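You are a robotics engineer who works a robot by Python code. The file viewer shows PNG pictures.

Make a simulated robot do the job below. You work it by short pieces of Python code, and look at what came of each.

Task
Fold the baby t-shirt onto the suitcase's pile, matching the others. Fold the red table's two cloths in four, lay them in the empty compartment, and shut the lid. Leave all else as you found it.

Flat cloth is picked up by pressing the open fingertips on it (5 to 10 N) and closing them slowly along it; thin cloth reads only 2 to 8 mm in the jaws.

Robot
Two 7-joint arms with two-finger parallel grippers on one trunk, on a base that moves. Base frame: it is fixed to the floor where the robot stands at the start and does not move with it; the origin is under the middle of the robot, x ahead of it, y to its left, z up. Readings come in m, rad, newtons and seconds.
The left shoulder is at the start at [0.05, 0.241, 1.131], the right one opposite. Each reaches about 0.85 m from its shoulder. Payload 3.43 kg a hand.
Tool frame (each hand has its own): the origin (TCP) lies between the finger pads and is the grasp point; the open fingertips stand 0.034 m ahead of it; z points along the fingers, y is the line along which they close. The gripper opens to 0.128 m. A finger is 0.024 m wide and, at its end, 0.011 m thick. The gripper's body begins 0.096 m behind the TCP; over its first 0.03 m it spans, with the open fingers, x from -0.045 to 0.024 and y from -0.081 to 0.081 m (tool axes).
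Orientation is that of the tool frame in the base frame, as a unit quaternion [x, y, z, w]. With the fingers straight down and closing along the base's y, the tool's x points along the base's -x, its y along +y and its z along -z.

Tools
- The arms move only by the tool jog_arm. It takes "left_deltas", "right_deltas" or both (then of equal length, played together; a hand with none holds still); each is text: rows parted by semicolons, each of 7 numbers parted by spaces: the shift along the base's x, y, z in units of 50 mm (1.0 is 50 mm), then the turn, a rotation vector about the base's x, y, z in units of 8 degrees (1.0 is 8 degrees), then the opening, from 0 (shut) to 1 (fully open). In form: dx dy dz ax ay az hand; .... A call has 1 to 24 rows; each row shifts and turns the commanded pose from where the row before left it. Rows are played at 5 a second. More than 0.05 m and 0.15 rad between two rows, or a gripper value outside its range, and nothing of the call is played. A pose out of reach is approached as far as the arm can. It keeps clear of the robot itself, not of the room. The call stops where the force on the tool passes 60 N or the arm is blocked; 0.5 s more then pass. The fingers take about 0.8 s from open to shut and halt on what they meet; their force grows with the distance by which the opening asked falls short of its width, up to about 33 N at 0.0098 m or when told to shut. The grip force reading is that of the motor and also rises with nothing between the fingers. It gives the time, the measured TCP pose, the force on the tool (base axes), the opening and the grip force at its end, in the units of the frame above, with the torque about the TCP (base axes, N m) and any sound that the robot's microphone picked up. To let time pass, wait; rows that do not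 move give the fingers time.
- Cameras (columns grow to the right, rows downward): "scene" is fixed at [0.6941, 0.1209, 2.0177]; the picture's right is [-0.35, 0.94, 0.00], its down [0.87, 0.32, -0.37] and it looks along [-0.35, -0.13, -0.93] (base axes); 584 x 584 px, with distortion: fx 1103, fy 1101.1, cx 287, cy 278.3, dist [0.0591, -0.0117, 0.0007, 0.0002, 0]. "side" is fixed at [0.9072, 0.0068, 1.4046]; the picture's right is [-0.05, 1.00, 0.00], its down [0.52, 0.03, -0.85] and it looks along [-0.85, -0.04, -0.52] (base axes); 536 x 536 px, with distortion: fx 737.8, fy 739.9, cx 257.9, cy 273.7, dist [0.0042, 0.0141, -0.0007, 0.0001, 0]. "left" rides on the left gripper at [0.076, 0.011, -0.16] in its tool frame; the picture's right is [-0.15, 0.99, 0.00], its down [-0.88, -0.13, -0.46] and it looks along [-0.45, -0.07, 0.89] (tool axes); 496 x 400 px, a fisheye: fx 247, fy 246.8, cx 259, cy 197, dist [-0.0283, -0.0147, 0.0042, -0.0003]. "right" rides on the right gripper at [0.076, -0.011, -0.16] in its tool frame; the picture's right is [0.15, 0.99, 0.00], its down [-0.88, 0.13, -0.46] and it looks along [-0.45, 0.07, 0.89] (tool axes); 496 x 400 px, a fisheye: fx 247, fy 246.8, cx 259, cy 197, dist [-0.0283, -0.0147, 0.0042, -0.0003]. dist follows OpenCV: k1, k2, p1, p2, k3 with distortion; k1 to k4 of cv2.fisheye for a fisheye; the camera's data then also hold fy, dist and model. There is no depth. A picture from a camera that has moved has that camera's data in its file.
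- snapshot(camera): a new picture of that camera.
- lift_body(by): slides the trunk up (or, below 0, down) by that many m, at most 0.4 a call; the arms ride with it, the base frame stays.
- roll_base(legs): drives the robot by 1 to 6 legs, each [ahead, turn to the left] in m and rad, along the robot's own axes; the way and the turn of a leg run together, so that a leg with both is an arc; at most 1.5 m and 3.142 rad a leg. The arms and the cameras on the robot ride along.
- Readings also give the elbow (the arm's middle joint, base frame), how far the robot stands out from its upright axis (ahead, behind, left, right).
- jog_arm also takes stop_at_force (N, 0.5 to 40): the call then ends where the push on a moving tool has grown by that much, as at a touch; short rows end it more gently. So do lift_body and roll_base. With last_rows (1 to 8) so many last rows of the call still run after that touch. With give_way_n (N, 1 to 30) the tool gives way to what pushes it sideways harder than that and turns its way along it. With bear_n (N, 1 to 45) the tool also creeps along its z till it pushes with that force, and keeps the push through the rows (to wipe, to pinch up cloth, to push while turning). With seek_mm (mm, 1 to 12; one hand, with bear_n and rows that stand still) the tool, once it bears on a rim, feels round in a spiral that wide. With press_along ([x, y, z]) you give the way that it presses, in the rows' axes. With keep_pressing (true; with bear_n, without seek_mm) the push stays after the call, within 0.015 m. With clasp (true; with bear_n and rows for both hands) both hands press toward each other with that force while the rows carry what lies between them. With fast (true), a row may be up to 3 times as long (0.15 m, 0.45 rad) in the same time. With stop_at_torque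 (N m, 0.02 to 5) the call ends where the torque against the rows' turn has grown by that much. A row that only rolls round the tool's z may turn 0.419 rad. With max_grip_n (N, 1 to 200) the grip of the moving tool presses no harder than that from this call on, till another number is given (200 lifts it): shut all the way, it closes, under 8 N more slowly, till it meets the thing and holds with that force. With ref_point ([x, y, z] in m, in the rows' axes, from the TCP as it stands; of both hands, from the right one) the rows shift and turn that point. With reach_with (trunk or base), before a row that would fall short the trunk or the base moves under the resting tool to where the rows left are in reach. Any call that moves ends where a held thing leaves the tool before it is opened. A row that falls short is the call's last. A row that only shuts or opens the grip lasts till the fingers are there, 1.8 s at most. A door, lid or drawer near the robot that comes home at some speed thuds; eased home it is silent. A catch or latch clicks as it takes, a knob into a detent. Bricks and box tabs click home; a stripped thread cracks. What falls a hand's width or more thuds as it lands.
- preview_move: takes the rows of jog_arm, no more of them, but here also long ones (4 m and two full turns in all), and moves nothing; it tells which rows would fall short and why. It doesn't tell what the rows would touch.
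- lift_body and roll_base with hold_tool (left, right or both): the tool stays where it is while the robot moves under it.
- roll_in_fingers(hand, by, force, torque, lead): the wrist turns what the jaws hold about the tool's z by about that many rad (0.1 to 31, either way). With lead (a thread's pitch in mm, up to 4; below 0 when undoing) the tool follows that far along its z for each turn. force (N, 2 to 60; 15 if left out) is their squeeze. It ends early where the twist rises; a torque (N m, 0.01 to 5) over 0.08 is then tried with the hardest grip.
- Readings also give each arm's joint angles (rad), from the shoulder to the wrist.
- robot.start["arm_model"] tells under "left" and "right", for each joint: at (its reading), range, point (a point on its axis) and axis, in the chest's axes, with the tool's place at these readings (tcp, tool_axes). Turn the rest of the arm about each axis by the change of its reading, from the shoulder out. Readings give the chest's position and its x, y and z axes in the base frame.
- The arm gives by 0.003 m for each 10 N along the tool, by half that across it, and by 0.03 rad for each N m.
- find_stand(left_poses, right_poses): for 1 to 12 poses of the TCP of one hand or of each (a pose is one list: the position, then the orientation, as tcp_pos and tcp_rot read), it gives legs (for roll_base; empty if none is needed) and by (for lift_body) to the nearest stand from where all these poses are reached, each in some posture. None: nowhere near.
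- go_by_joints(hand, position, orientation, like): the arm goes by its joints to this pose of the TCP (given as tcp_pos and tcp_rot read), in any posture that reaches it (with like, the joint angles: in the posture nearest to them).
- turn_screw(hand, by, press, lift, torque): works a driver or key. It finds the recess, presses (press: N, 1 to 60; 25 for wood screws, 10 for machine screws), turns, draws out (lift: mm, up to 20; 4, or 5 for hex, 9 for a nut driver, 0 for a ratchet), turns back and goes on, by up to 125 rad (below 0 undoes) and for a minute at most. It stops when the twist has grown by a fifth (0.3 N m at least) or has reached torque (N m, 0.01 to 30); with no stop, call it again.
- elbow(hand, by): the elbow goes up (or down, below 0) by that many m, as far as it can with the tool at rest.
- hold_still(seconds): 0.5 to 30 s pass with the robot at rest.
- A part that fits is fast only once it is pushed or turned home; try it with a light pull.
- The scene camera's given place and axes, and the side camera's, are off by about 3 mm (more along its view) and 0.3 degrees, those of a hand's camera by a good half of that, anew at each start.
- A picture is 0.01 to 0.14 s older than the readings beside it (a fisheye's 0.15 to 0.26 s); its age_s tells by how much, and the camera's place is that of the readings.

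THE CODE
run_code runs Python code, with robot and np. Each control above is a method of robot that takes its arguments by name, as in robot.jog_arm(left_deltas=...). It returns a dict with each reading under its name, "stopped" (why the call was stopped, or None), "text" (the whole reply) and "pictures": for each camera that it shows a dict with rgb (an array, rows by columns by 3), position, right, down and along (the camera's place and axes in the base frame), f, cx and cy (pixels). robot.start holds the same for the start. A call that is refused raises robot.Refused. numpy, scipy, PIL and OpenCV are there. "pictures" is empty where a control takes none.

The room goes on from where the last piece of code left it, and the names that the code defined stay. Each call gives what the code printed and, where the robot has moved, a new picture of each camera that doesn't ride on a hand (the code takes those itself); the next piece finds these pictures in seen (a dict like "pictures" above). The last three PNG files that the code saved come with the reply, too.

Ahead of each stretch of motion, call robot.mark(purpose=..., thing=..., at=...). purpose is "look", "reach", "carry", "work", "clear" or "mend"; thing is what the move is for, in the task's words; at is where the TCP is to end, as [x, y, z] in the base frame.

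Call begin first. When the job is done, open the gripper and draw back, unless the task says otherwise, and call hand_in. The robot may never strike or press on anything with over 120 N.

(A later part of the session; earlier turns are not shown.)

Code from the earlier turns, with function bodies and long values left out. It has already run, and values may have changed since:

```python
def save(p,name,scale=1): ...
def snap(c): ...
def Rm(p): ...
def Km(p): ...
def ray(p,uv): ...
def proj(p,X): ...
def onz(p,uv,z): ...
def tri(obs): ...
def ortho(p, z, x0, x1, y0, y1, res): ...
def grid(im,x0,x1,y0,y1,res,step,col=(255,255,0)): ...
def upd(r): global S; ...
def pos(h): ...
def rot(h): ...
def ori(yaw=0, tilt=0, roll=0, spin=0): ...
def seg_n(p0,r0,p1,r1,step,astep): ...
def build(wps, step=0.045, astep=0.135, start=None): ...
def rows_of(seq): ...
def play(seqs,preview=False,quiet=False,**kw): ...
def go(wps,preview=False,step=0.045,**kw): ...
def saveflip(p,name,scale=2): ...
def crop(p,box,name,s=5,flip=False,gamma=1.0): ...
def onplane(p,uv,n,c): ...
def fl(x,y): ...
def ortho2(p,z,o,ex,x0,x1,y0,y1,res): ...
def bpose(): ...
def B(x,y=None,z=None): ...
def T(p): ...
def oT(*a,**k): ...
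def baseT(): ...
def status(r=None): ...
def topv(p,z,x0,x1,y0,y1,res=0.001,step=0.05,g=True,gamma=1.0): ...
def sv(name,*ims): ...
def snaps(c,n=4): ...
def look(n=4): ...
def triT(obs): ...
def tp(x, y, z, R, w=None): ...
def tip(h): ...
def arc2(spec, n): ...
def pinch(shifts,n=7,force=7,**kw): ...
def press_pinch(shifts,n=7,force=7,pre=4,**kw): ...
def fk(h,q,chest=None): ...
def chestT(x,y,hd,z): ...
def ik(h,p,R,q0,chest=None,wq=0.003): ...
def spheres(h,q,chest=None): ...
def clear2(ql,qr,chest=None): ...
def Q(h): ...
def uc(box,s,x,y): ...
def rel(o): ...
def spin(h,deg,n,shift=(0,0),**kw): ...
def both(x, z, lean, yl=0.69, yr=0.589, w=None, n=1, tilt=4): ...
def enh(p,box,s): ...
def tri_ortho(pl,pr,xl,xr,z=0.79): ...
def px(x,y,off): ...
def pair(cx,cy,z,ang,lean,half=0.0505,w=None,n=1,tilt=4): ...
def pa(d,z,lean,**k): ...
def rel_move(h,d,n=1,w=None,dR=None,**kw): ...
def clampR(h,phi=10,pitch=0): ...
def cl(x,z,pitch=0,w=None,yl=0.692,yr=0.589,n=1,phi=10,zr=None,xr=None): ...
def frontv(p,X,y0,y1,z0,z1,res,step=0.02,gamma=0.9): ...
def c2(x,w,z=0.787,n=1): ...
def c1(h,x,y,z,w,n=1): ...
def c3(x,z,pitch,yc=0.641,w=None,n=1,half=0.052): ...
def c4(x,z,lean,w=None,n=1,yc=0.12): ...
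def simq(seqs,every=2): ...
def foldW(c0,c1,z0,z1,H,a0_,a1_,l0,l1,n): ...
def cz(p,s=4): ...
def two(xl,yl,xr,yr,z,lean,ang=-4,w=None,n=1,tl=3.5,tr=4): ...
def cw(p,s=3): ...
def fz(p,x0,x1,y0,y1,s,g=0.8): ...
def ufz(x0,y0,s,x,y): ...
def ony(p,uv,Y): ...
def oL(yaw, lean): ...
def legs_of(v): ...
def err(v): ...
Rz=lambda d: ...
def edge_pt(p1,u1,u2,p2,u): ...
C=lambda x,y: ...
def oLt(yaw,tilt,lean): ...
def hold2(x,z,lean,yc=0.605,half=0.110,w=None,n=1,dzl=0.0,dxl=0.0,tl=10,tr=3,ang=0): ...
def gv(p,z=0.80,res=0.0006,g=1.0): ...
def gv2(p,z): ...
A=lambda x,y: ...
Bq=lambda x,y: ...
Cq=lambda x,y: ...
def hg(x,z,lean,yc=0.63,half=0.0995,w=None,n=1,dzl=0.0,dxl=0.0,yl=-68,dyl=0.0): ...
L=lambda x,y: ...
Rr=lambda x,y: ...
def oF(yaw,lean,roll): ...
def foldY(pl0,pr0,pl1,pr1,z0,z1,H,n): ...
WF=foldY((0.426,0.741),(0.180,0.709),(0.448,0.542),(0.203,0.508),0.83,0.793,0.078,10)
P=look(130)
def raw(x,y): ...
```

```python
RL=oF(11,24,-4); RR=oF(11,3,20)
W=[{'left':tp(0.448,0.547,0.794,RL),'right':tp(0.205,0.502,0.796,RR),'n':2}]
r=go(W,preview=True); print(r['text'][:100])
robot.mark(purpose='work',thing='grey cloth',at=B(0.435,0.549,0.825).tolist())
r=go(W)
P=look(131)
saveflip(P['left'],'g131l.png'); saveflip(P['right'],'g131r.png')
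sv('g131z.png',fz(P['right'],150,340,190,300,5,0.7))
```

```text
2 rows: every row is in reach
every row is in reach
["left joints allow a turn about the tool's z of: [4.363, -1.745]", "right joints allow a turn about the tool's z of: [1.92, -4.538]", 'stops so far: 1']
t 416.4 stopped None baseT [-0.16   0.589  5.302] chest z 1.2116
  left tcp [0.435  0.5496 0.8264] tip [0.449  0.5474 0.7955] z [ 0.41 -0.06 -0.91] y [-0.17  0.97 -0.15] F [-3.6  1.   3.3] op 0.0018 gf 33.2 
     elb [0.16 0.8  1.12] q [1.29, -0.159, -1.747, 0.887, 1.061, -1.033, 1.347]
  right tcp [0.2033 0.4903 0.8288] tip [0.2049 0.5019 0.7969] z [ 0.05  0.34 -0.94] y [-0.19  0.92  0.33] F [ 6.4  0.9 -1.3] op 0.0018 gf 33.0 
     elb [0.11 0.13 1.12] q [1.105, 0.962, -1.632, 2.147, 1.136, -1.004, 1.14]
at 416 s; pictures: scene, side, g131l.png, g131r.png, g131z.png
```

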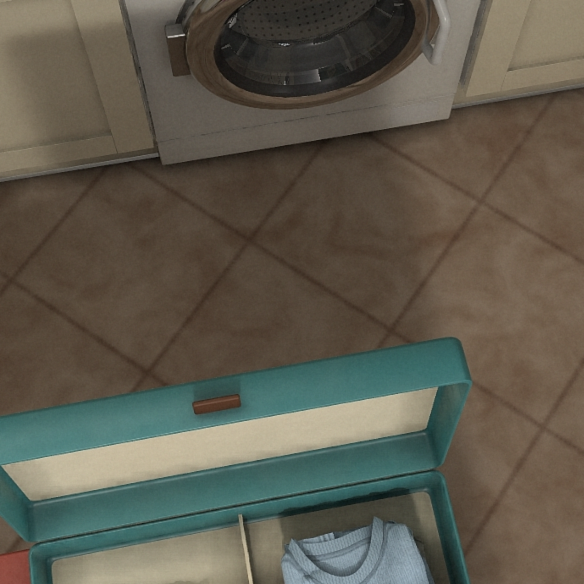

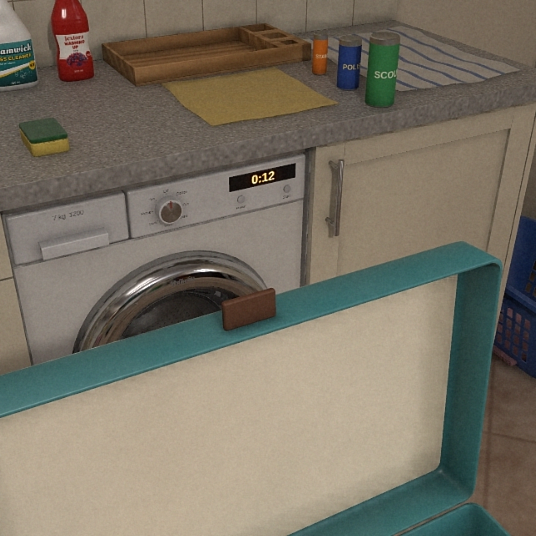

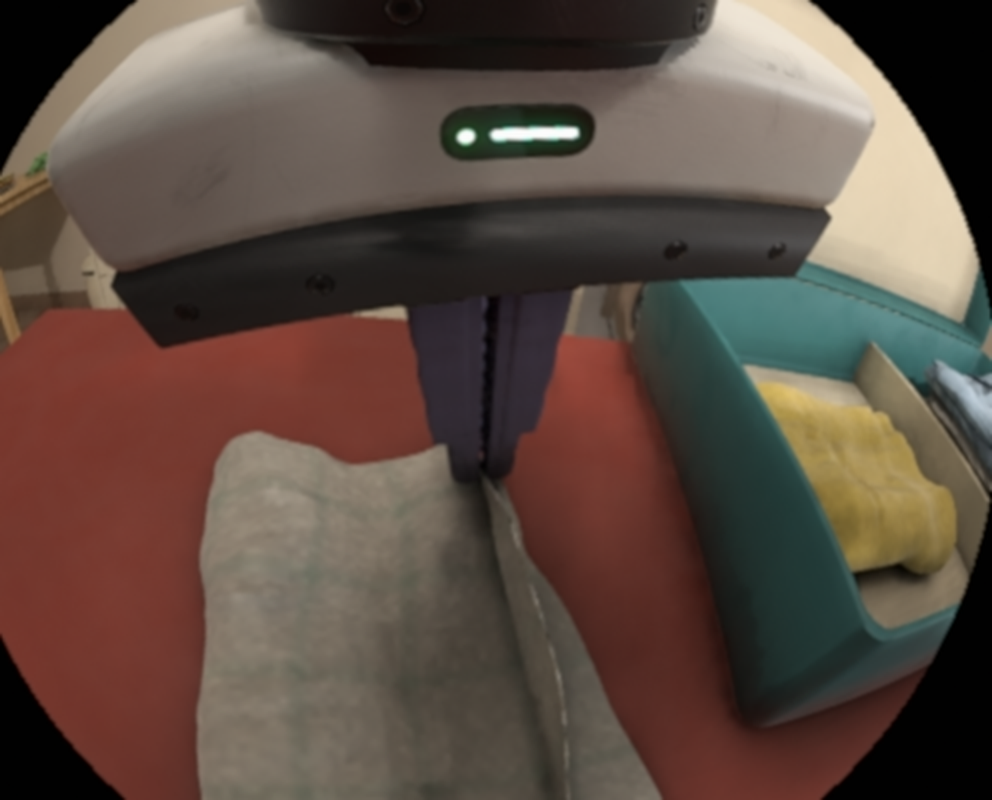

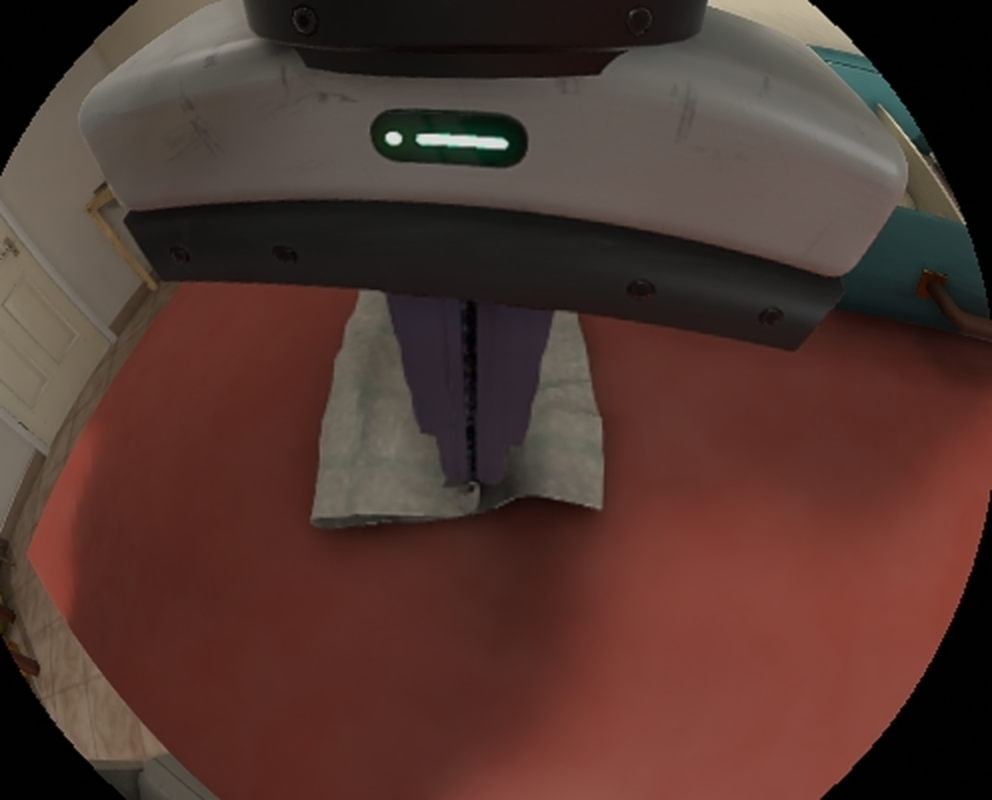

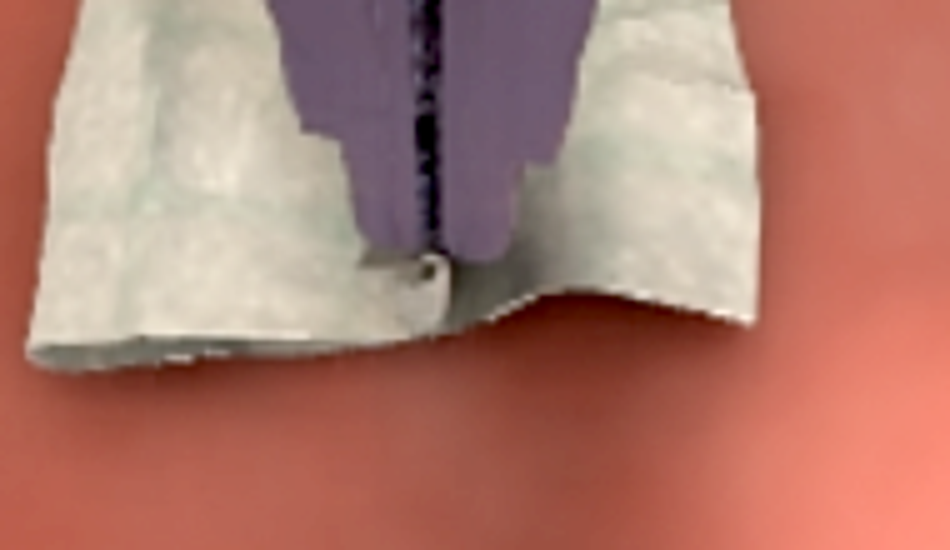

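```python
for nm,h,uv in [('near-right corner','right',(602,510)),('near fold','right',(312,521)),('right edge mid','right',(602,420)),('right edge far','right',(577,312)),('fold far R','right',(360,292)),('upper bend','right',(476,512)),('tail end','right',(444,486)),
                ('redge','left',(535,565)),('redge2','left',(660,795)),('fold far','left',(225,445)),('fold2','left',(202,560)),('fold3','left',(200,790)),('corner up','left',(447,446))]:
    print(nm, [np.round(T(onz(P[h],fl(*uv),z)[0]),3) for z in (0.782,0.795)])
```

```text
near-right corner [array([0.195, 0.446, 0.782]), array([0.19 , 0.444, 0.795])]
near fold [array([0.158, 0.58 , 0.782]), array([0.156, 0.568, 0.795])]
right edge mid [array([0.237, 0.456, 0.782]), array([0.229, 0.453, 0.795])]
right edge far [array([0.303, 0.482, 0.782]), array([0.29 , 0.477, 0.795])]
fold far R [array([0.317, 0.639, 0.782]), array([0.304, 0.623, 0.795])]
upper bend [array([0.184, 0.498, 0.782]), array([0.18 , 0.492, 0.795])]
tail end [array([0.192, 0.518, 0.782]), array([0.188, 0.51 , 0.795])]
redge [array([0.403, 0.522, 0.782]), array([0.395, 0.525, 0.795])]
redge2 [array([0.309, 0.483, 0.782]), array([0.308, 0.489, 0.795])]
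fold far [array([0.449, 0.667, 0.782]), array([0.437, 0.658, 0.795])]
fold2 [array([0.385, 0.652, 0.782]), array([0.378, 0.644, 0.795])]
fold3 [array([0.296, 0.626, 0.782]), array([0.296, 0.62 , 0.795])]
corner up [array([0.465, 0.561, 0.782]), array([0.452, 0.56 , 0.795])]
at 416 s; pictures: none, as the robot has not moved
```

```python
RL=oF(11,24,-4); RR=oF(11,3,20)
W=[{'left':tp(0.448,0.546,0.795,RL,0.018),'right':tp(0.205,0.501,0.797,RR,0.018),'n':2},
   {'left':tp(0.450,0.536,0.797,RL,0.020),'right':tp(0.208,0.488,0.799,RR,0.020),'n':2},
   {'left':tp(0.453,0.521,0.802,RL,0.022),'right':tp(0.213,0.466,0.804,RR,0.022),'n':2},
   {'left':tp(0.453,0.517,0.825,RL,0.022),'right':tp(0.216,0.452,0.822,RR,0.022),'n':1},
   {'left':tp(0.445,0.56,0.875,oF(11,22,-2),0.03),'right':tp(0.21,0.46,0.87,oF(16,3,14),0.04),'n':2},
   {'left':tp(0.42,0.63,0.92,oF(11,15,0),0.04),'right':tp(0.21,0.48,0.905,oF(22,3,8),0.05),'n':2}]
r=go(W,preview=True); print(r['text'][:100]); print(simq(build(W)))
assert 'every row' in r['text']
robot.mark(purpose='clear',thing='grey cloth',at=B(0.41,0.63,0.953).tolist())
r=go(W)
P=look(132)
saveflip(P['left'],'g132l.png'); saveflip(P['right'],'g132r.png')
sv('g132t.png',topv(P['left'],0.785,0.12,0.55,0.40,0.75,gamma=0.8),topv(P['right'],0.785,0.12,0.55,0.40,0.75,gamma=0.8))
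```

```text
11 rows: every row is in reach
every row is in reach
[(1, 0.058, np.float64(0.0)), (3, 0.058, np.float64(0.0)), (5, 0.058, np.float64(0.0)), (7, 0.06, np.float64(0.0)), (9, 0.074, np.float64(0.0)), (11, 0.096, np.float64(0.0)), (11, 0.096, np.float64(0.0))]
["left joints allow a turn about the tool's z of: [4.189, -1.745]", "right joints allow a turn about the tool's z of: [1.92, -4.014]", 'stops so far: 1']
t 420.0 stopped None baseT [-0.16   0.589  5.302] chest z 1.2117
  left tcp [0.4121 0.6303 0.9522] tip [0.4213 0.6304 0.9195] z [ 0.27  0.   -0.96] y [-0.19  0.98 -0.05] F [1.  0.2 0.4] op 0.0401 gf 0.0 
     elb [0.18 0.88 1.19] q [1.513, 0.099, -1.59, 1.22, 1.288, -1.391, 1.251]
  right tcp [0.206  0.475  0.9377] tip [0.2076 0.4796 0.9041] z [ 0.05  0.14 -0.99] y [-0.38  0.92  0.11] F [ 2.3 -2.1  0. ] op 0.0497 gf 0.1 
     elb [0.14 0.15 1.17] q [1.381, 0.894, -1.515, 2.26, 1.388, -1.435, 1.077]
at 420 s; pictures: scene, side, g132l.png, g132r.png, g132t.png
```

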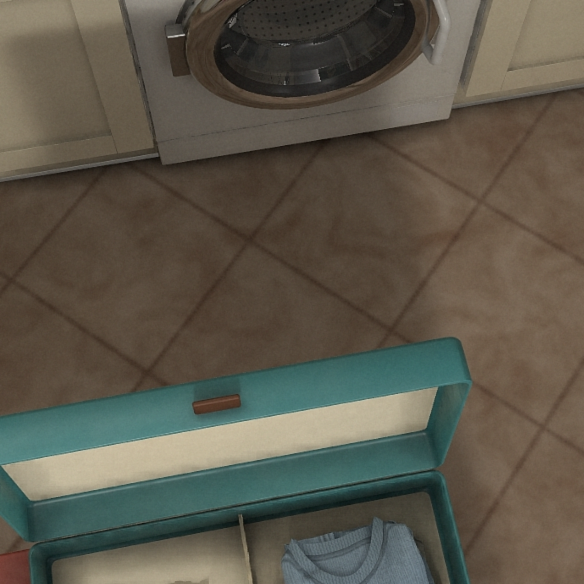

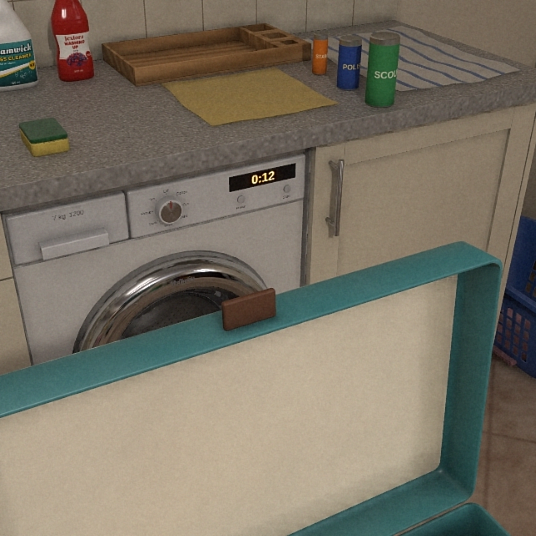

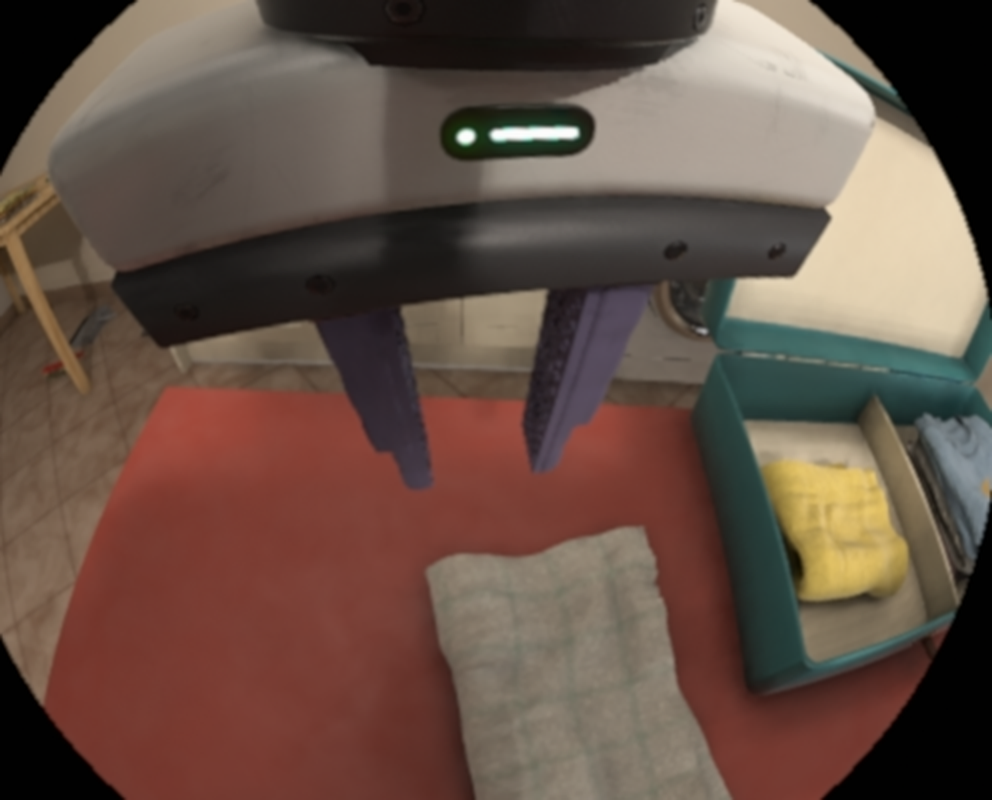

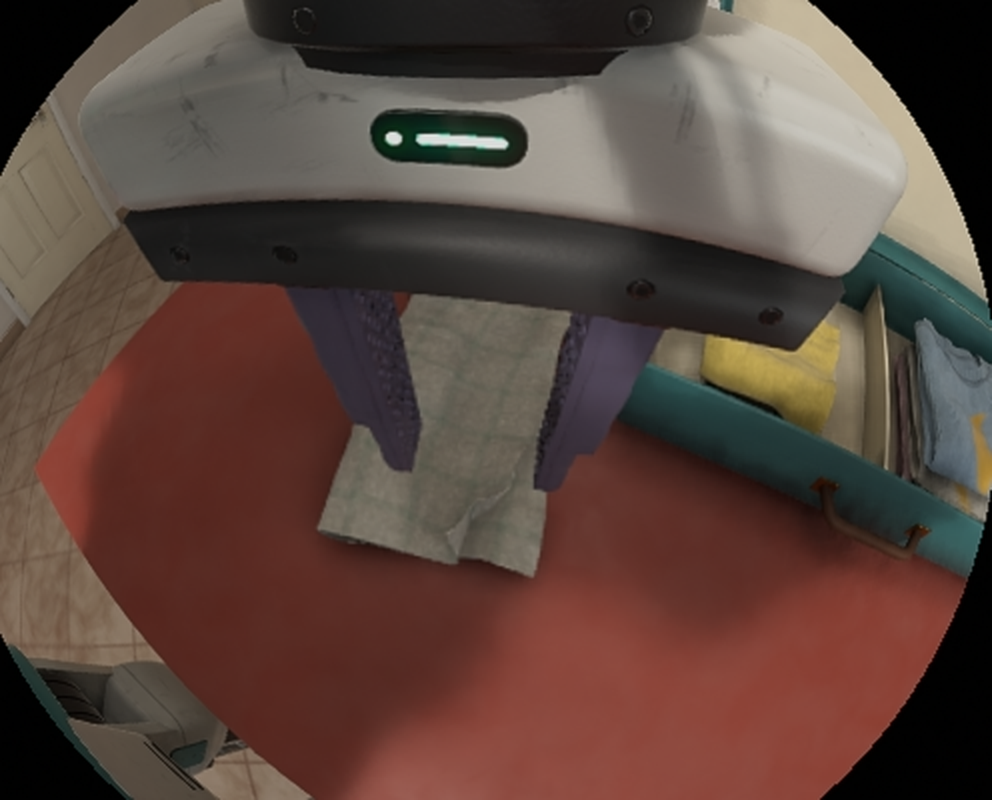

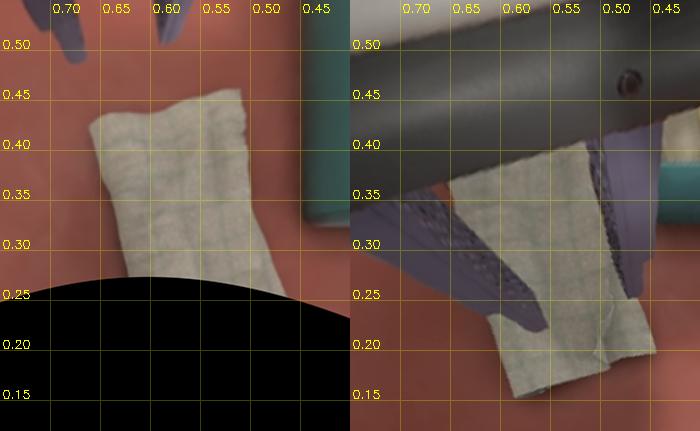

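```python
sv('g132z.png',fz(P['right'],150,290,200,300,7,0.9))
sv('g132y.png',fz(P['left'],200,380,250,400,6,0.9))
```

```text
at 420 s; pictures: g132z.png, g132y.png
```

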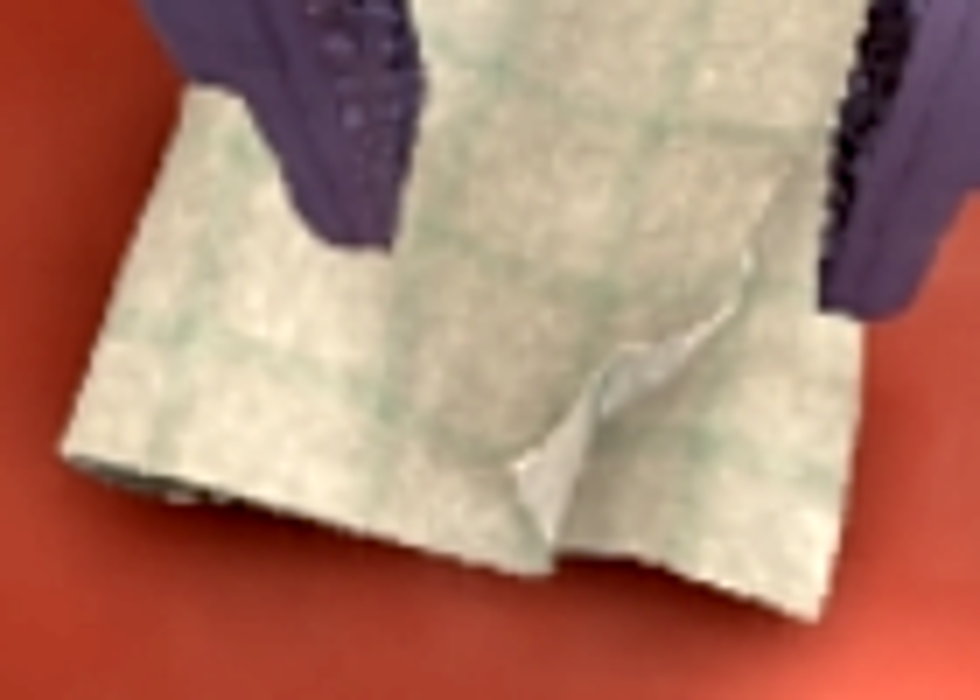

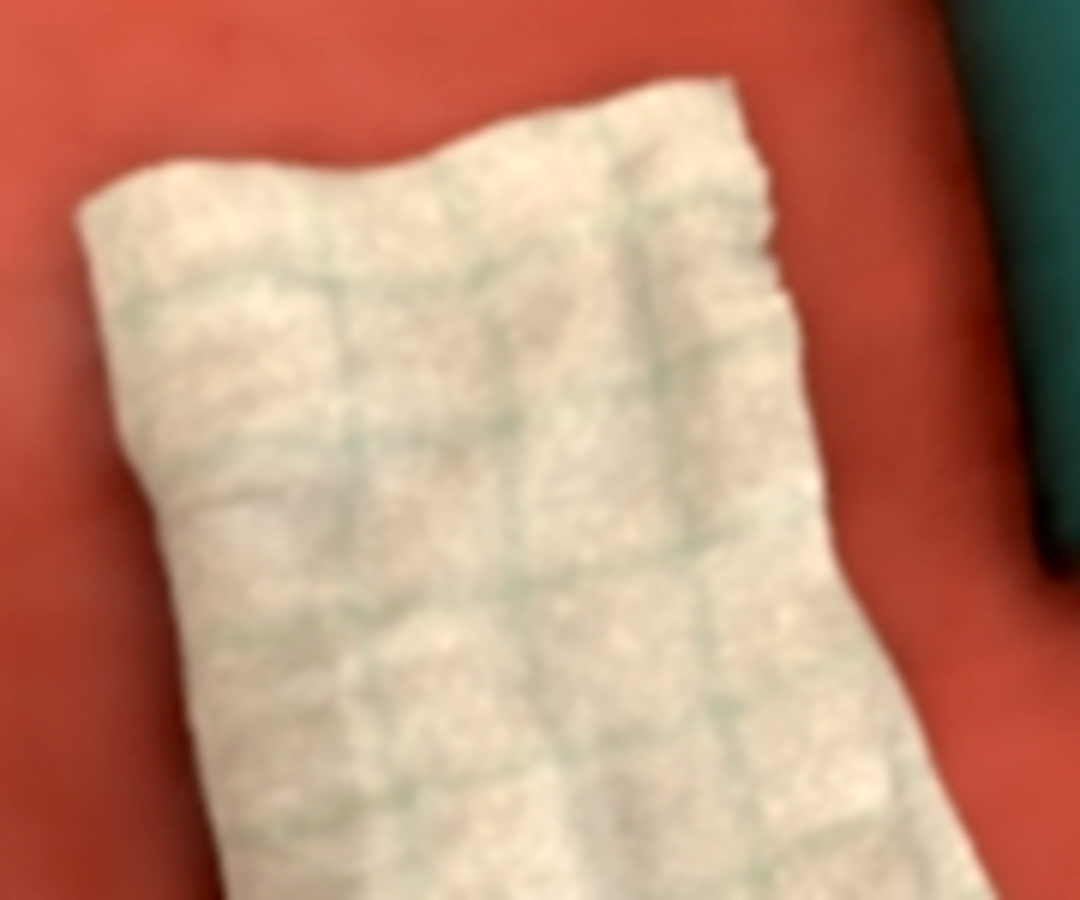

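```python
P132=P
for nm,uv in [('base near',(550,572)),('base2',(556,535)),('corner',(515,466)),('e2',(618,350)),('e3',(740,300)),('end',(790,180)),('lower corner',(818,620)),('fold',(62,452))]:
    print(nm,[np.round(T(onz(P['right'],ufz(150,200,7,*uv),z)[0]),3) for z in (0.785,0.80,0.815)])
W=[{'left':tp(0.36,0.71,0.94,oF(10,10,0),0.04),'right':tp(0.205,0.51,0.875,oF(16,3,8),0.02),'n':3},
   {'left':tp(0.27,0.77,0.94,oF(8,5,0),0.04),'right':tp(0.195,0.535,0.835,oF(10,3,8),0.0),'n':3}]
r=go(W,preview=True); print(r['text'][:100]); print(simq(build(W)))
assert 'every row' in r['text']
robot.mark(purpose='mend',thing='grey cloth',at=B(0.193,0.53,0.869).tolist())
r=go(W)
P=look(133)
saveflip(P['left'],'g133l.png'); saveflip(P['right'],'g133r.png')
```

```text
base near [array([0.183, 0.49 , 0.785]), array([0.18 , 0.486, 0.8  ]), array([0.178, 0.483, 0.815])]
base2 [array([0.189, 0.493, 0.785]), array([0.186, 0.489, 0.8  ]), array([0.184, 0.485, 0.815])]
corner [array([0.197, 0.506, 0.785]), array([0.194, 0.502, 0.8  ]), array([0.191, 0.497, 0.815])]
e2 [array([0.226, 0.502, 0.785]), array([0.222, 0.497, 0.8  ]), array([0.217, 0.493, 0.815])]
e3 [array([0.246, 0.486, 0.785]), array([0.241, 0.483, 0.8  ]), array([0.235, 0.479, 0.815])]
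end [array([0.274, 0.49 , 0.785]), array([0.267, 0.486, 0.8  ]), array([0.26 , 0.483, 0.815])]
lower corner [array([0.198, 0.444, 0.785]), array([0.195, 0.442, 0.8  ]), array([0.191, 0.441, 0.815])]
fold [array([0.153, 0.585, 0.785]), array([0.152, 0.577, 0.8  ]), array([0.151, 0.568, 0.815])]
6 rows: every row is in reach
every row is in reach
[(1, 0.102, np.float64(0.0)), (3, 0.128, np.float64(0.0)), (5, 0.127, np.float64(0.0)), (6, 0.128, np.float64(0.0))]
["left joints allow a turn about the tool's z of: [4.189, -1.745]", "right joints allow a turn about the tool's z of: [1.92, -4.712]", 'stops so far: 1']
t 421.8 stopped None baseT [-0.16   0.589  5.302] chest z 1.2083
  left tcp [0.2666 0.7707 0.9727] tip [0.2694 0.7708 0.9388] z [ 0.08  0.   -1.  ] y [-0.14  0.99 -0.01] F [ 0.8  0.2 -0.2] op 0.0401 gf 0.0 
     elb [0.11 1.04 1.2 ] q [1.555, 0.668, -1.553, 1.916, 1.484, -1.553, 1.297]
  right tcp [0.1932 0.5299 0.8674] tip [0.1952 0.5346 0.8338] z [ 0.06  0.14 -0.99] y [-0.17  0.98  0.13] F [ 2.  -0.9 -1.8] op 0.0 gf 25.3 
     elb [0.17 0.2  1.13] q [1.251, 0.688, -1.625, 2.173, 1.161, -1.365, 1.436]
at 422 s; pictures: scene, side, g133l.png, g133r.png
```

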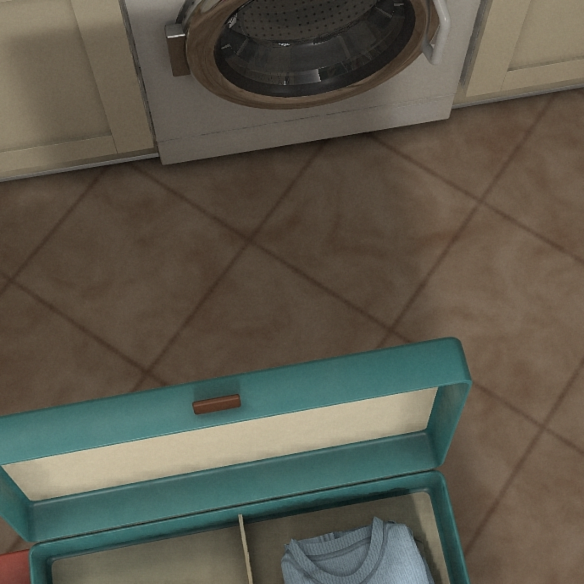

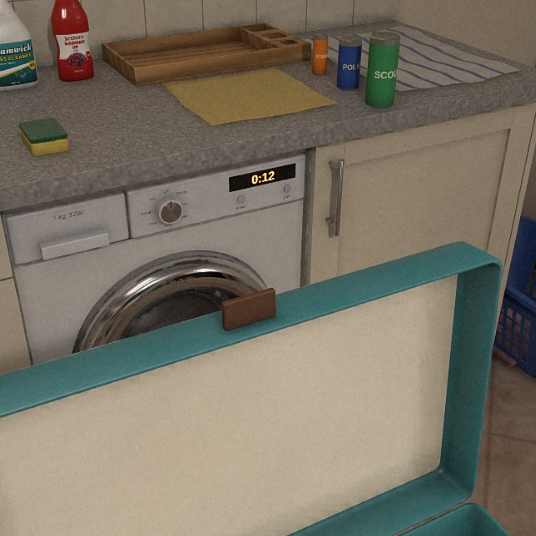

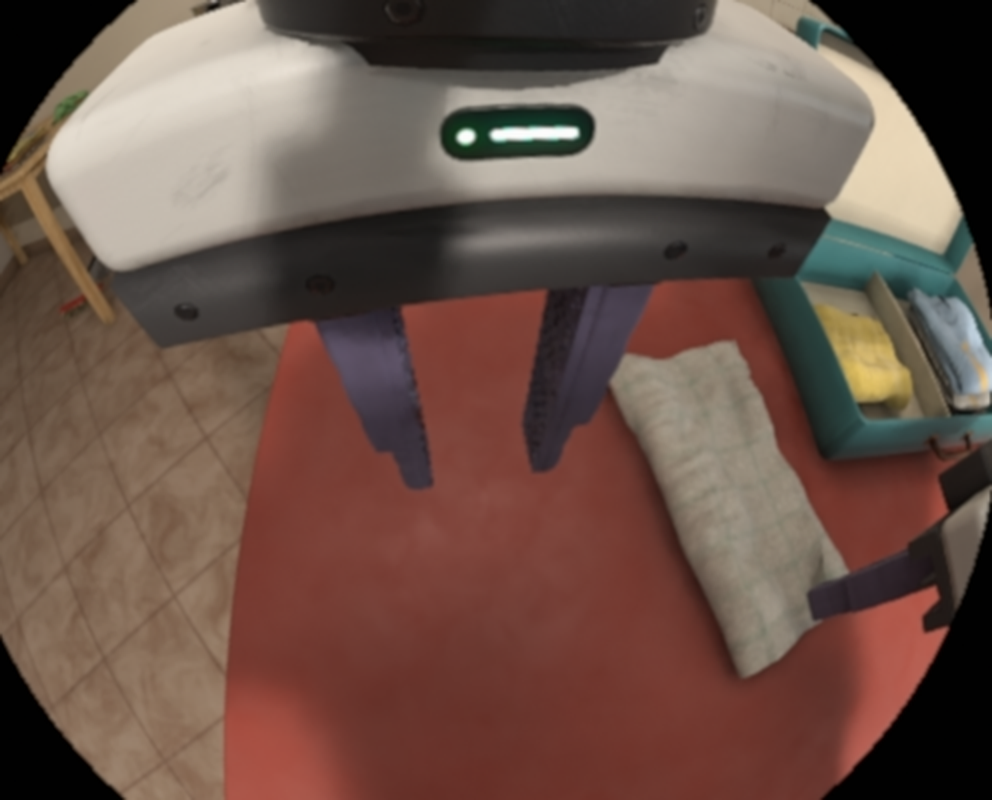

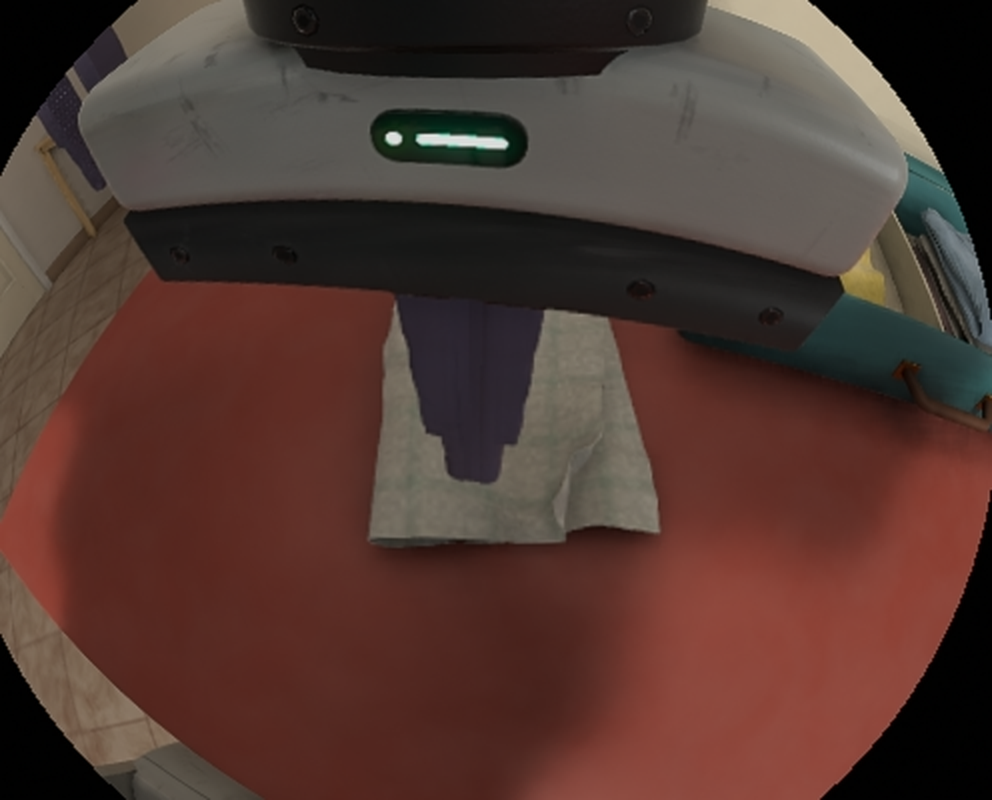

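```python
sv('g133z.png',fz(P['right'],230,345,180,285,8,1.0))
sv('g133y.png',fz(P['left'],295,445,160,350,5,1.0))
```

```text
at 422 s; pictures: g133z.png, g133y.png
```

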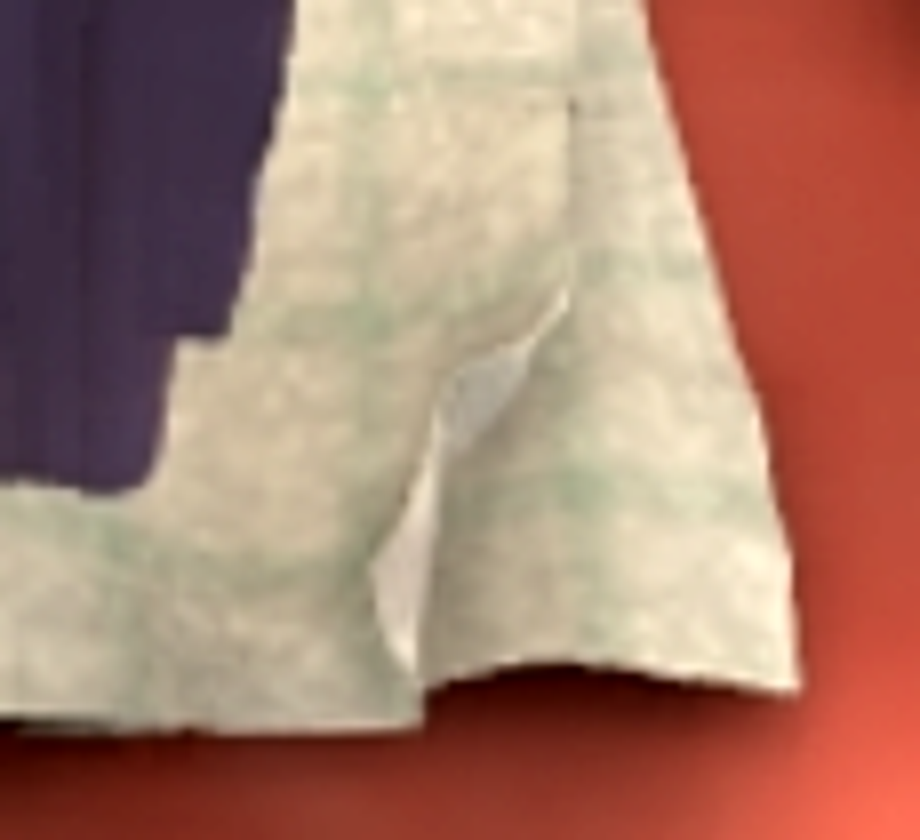

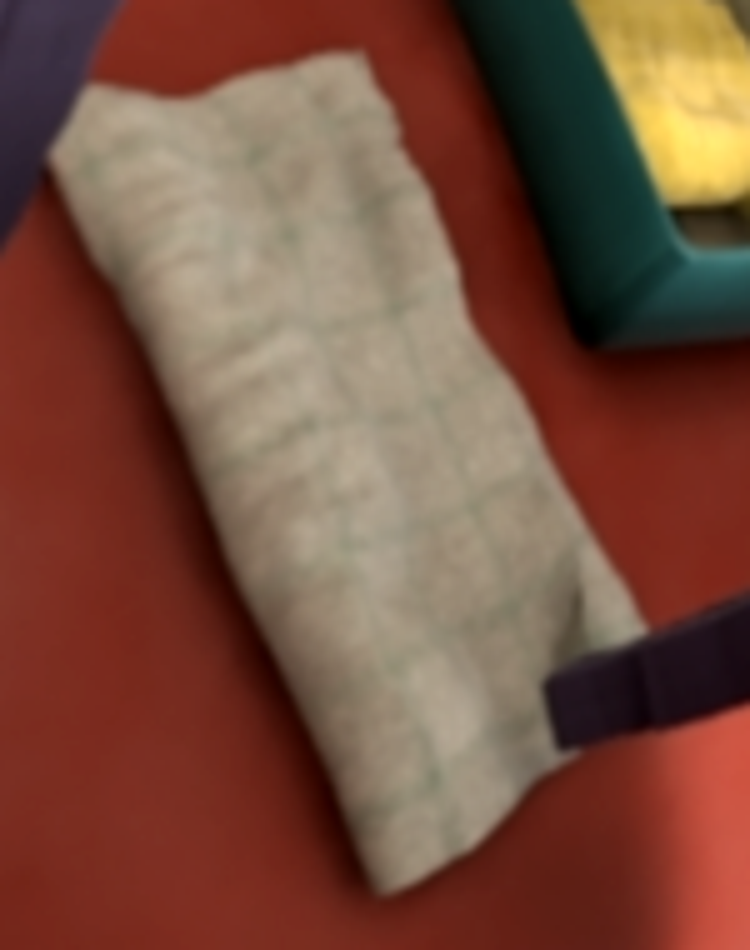

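```python
P133=P
a=lambda x,y:(P132['right'],ufz(150,200,7,x,y)); b=lambda x,y:(P133['right'],ufz(230,180,8,x,y))
for nm,u,v in [('base',(550,572),(422,725)),('knee',(556,535),(415,675)),('corner',(513,466),(372,570)),('e2',(618,350),(455,370)),('e3',(742,290),(567,290)),('lower corner',(818,620),(800,692))]:
    print(nm,triT([a(*u),b(*v)]))
print('fold',triT([a(62,452),(P133['right'],fl(369,541))]))
print('far upper',triT([(P132['left'],ufz(200,250,6,730,78)),(P133['left'],ufz(295,160,5,362,52))]))
print('far fold',triT([(P132['left'],ufz(200,250,6,78,210)),(P133['left'],ufz(295,160,5,50,155))]))
```

```text
base (array([0.1819, 0.4893, 0.7869]), [[-0.0, -0.4], [0.1, 0.5]])
knee (array([0.1883, 0.492 , 0.7866]), [[-0.0, -0.6], [0.2, 0.7]])
corner (array([0.1911, 0.499 , 0.81  ]), [[-0.0, -0.4], [0.2, 0.4]])
e2 (array([0.22  , 0.4957, 0.8056]), [[-0.0, -0.0], [0.0, 0.0]])
e3 (array([0.2462, 0.4854, 0.7871]), [[-0.2, -1.1], [0.5, 1.3]])
lower corner (array([0.1978, 0.4436, 0.7841]), [[-0.0, -0.2], [0.1, 0.2]])
fold (array([0.1522, 0.5795, 0.7951]), [[-0.0, -0.2], [0.1, 0.2]])
far upper (array([0.4617, 0.5108, 0.7855]), [[0.2, 0.2], [-0.1, -0.2]])
far fold (array([0.4165, 0.6579, 0.7871]), [[-2.0, -4.5], [1.8, 3.3]])
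at 422 s; pictures: none, as the robot has not moved
```

```python
RR=oF(12,2,4)
W=[{'right':tp(0.195,0.528,0.799,RR,0.0),'n':2},
   {'right':tp(0.198,0.510,0.7945,RR,0.0),'n':1},
   {'right':tp(0.203,0.481,0.7935,RR,0.0),'n':3}]
r=go(W,preview=True); print(r['text'][:100])
assert 'every row' in r['text']
robot.mark(purpose='mend',thing='grey cloth',at=B(0.203,0.479,0.817).tolist())
r=go(W,quiet=True)
r=go([{'right':tp(0.203,0.481,0.780,RR,0.0),'n':5}],stop_at_force=6)
P=look(134)
sv('g134z.png',fz(P['right'],150,340,190,300,5,0.9))
```

```text
6 rows: every row is in reach
every row is in reach
["right joints allow a turn about the tool's z of: [2.269, -4.538]", 'stops so far: 1']
["right joints allow a turn about the tool's z of: [2.443, -4.538]", 'stops so far: 1', "stopped in row 5 (right hand): the force on the tool changed by as much as was asked; the commanded pose now lies on the row's line, as far along as the tool got"]
t 425.2 stopped stopped in row 5 (right hand): the force on the tool changed by as much as was asked; the commanded pose now lies on the row's line, as far along as the tool got baseT [-0.16   0.589  5.302] chest z 1.2113
  left tcp [0.2667 0.7706 0.9727] tip [0.2695 0.7708 0.9388] z [ 0.08  0.01 -1.  ] y [-0.14  0.99 -0.01] F [0.5 0.1 0.2] op 0.0401 gf 0.0 
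     elb [0.11 1.04 1.21] q [1.552, 0.667, -1.559, 1.913, 1.478, -1.55, 1.297]
  right tcp [0.2019 0.4793 0.8168] tip [0.203  0.4816 0.7829] z [ 0.03  0.07 -1.  ] y [-0.2   0.98  0.06] F [ 2.8  0.5 -0.8] op 0.0 gf 25.6 
     elb [0.15 0.17 1.12] q [1.19, 0.775, -1.71, 2.094, 1.098, -1.299, 1.283]
at 425 s; pictures: scene, side, g134z.png
```

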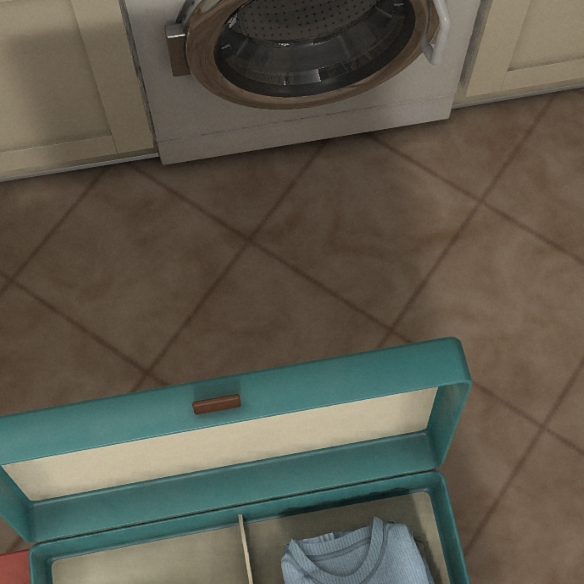

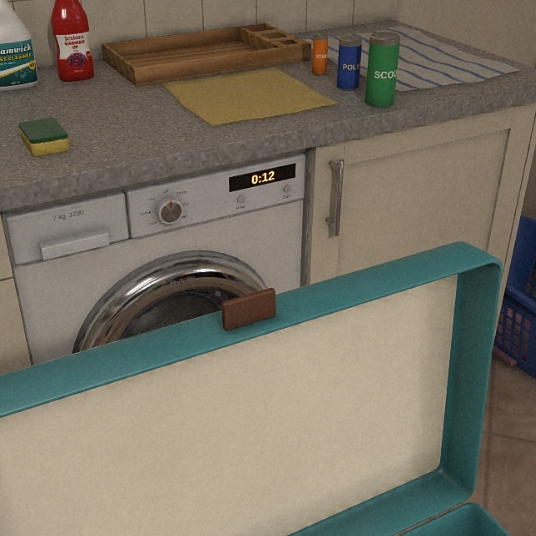

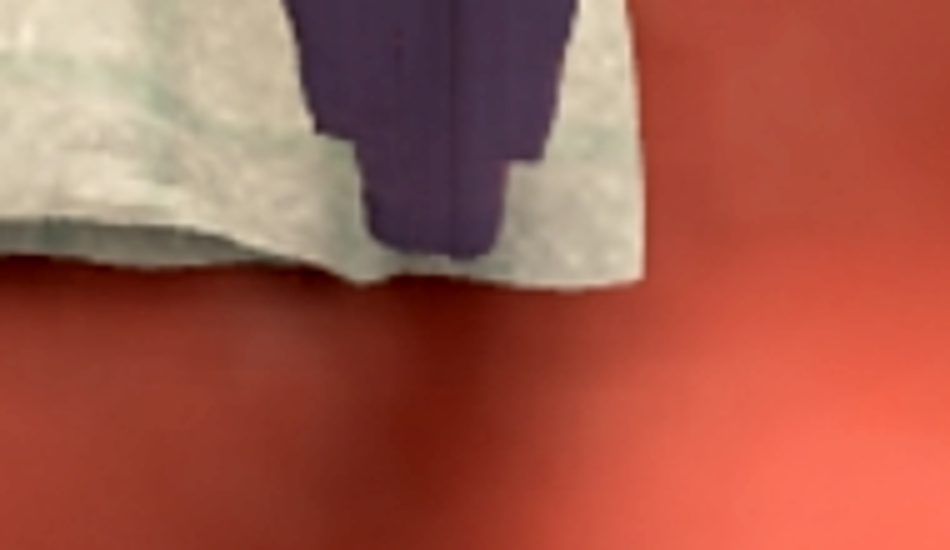

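```python
W=[{'right':tp(0.203,0.481,0.805,oF(12,2,4),0.0),'n':1},
   {'right':tp(0.235,0.50,0.86,oF(45,1,2),0.04),'n':5},
   {'right':tp(0.30,0.54,0.875,oL(105,0),0.08),'n':8}]
r=go(W,preview=True); print(r['text'][:100]); print(simq(build(W)))
assert 'every row' in r['text']
robot.mark(purpose='reach',thing='grey cloth',at=B(0.311,0.545,0.817).tolist())
r=go(W)
P=look(135)
saveflip(P['left'],'g135l.png'); saveflip(P['right'],'g135r.png')
sv('g135t.png',topv(P['left'],0.785,0.12,0.55,0.40,0.75,gamma=0.8),topv(P['right'],0.785,0.12,0.55,0.40,0.75,gamma=0.8))
```

```text
14 rows: every row is in reach
every row is in reach
[(1, 0.17, np.float64(0.0)), (3, 0.154, np.float64(0.0)), (5, 0.141, np.float64(0.0)), (7, 0.129, np.float64(0.0)), (9, 0.116, np.float64(0.0)), (11, 0.105, np.float64(0.0)), (13, 0.095, np.float64(0.0)), (14, 0.091, np.float64(0.0))]
["right joints allow a turn about the tool's z of: [3.491, -2.443]", 'stops so far: 1']
t 428.5 stopped None baseT [-0.16   0.589  5.302] chest z 1.2128
  left tcp [0.2669 0.7705 0.9731] tip [0.2697 0.7707 0.9392] z [ 0.08  0.01 -1.  ] y [-0.14  0.99 -0.01] F [ 0.5 -0.1 -0.2] op 0.0401 gf 0.1 
     elb [0.11 1.04 1.21] q [1.55, 0.667, -1.559, 1.913, 1.477, -1.548, 1.297]
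  right tcp [0.3003 0.5392 0.9084] tip [0.3002 0.5394 0.8744] z [-0.    0.01 -1.  ] y [-0.96 -0.26  0.  ] F [ 0.7 -0.2 -1.3] op 0.08 gf 0.0 
     elb [0.21 0.25 1.18] q [1.47, 0.489, -1.656, 1.698, 1.471, -1.447, -0.524]
at 428 s; pictures: scene, side, g135l.png, g135r.png, g135t.png
```

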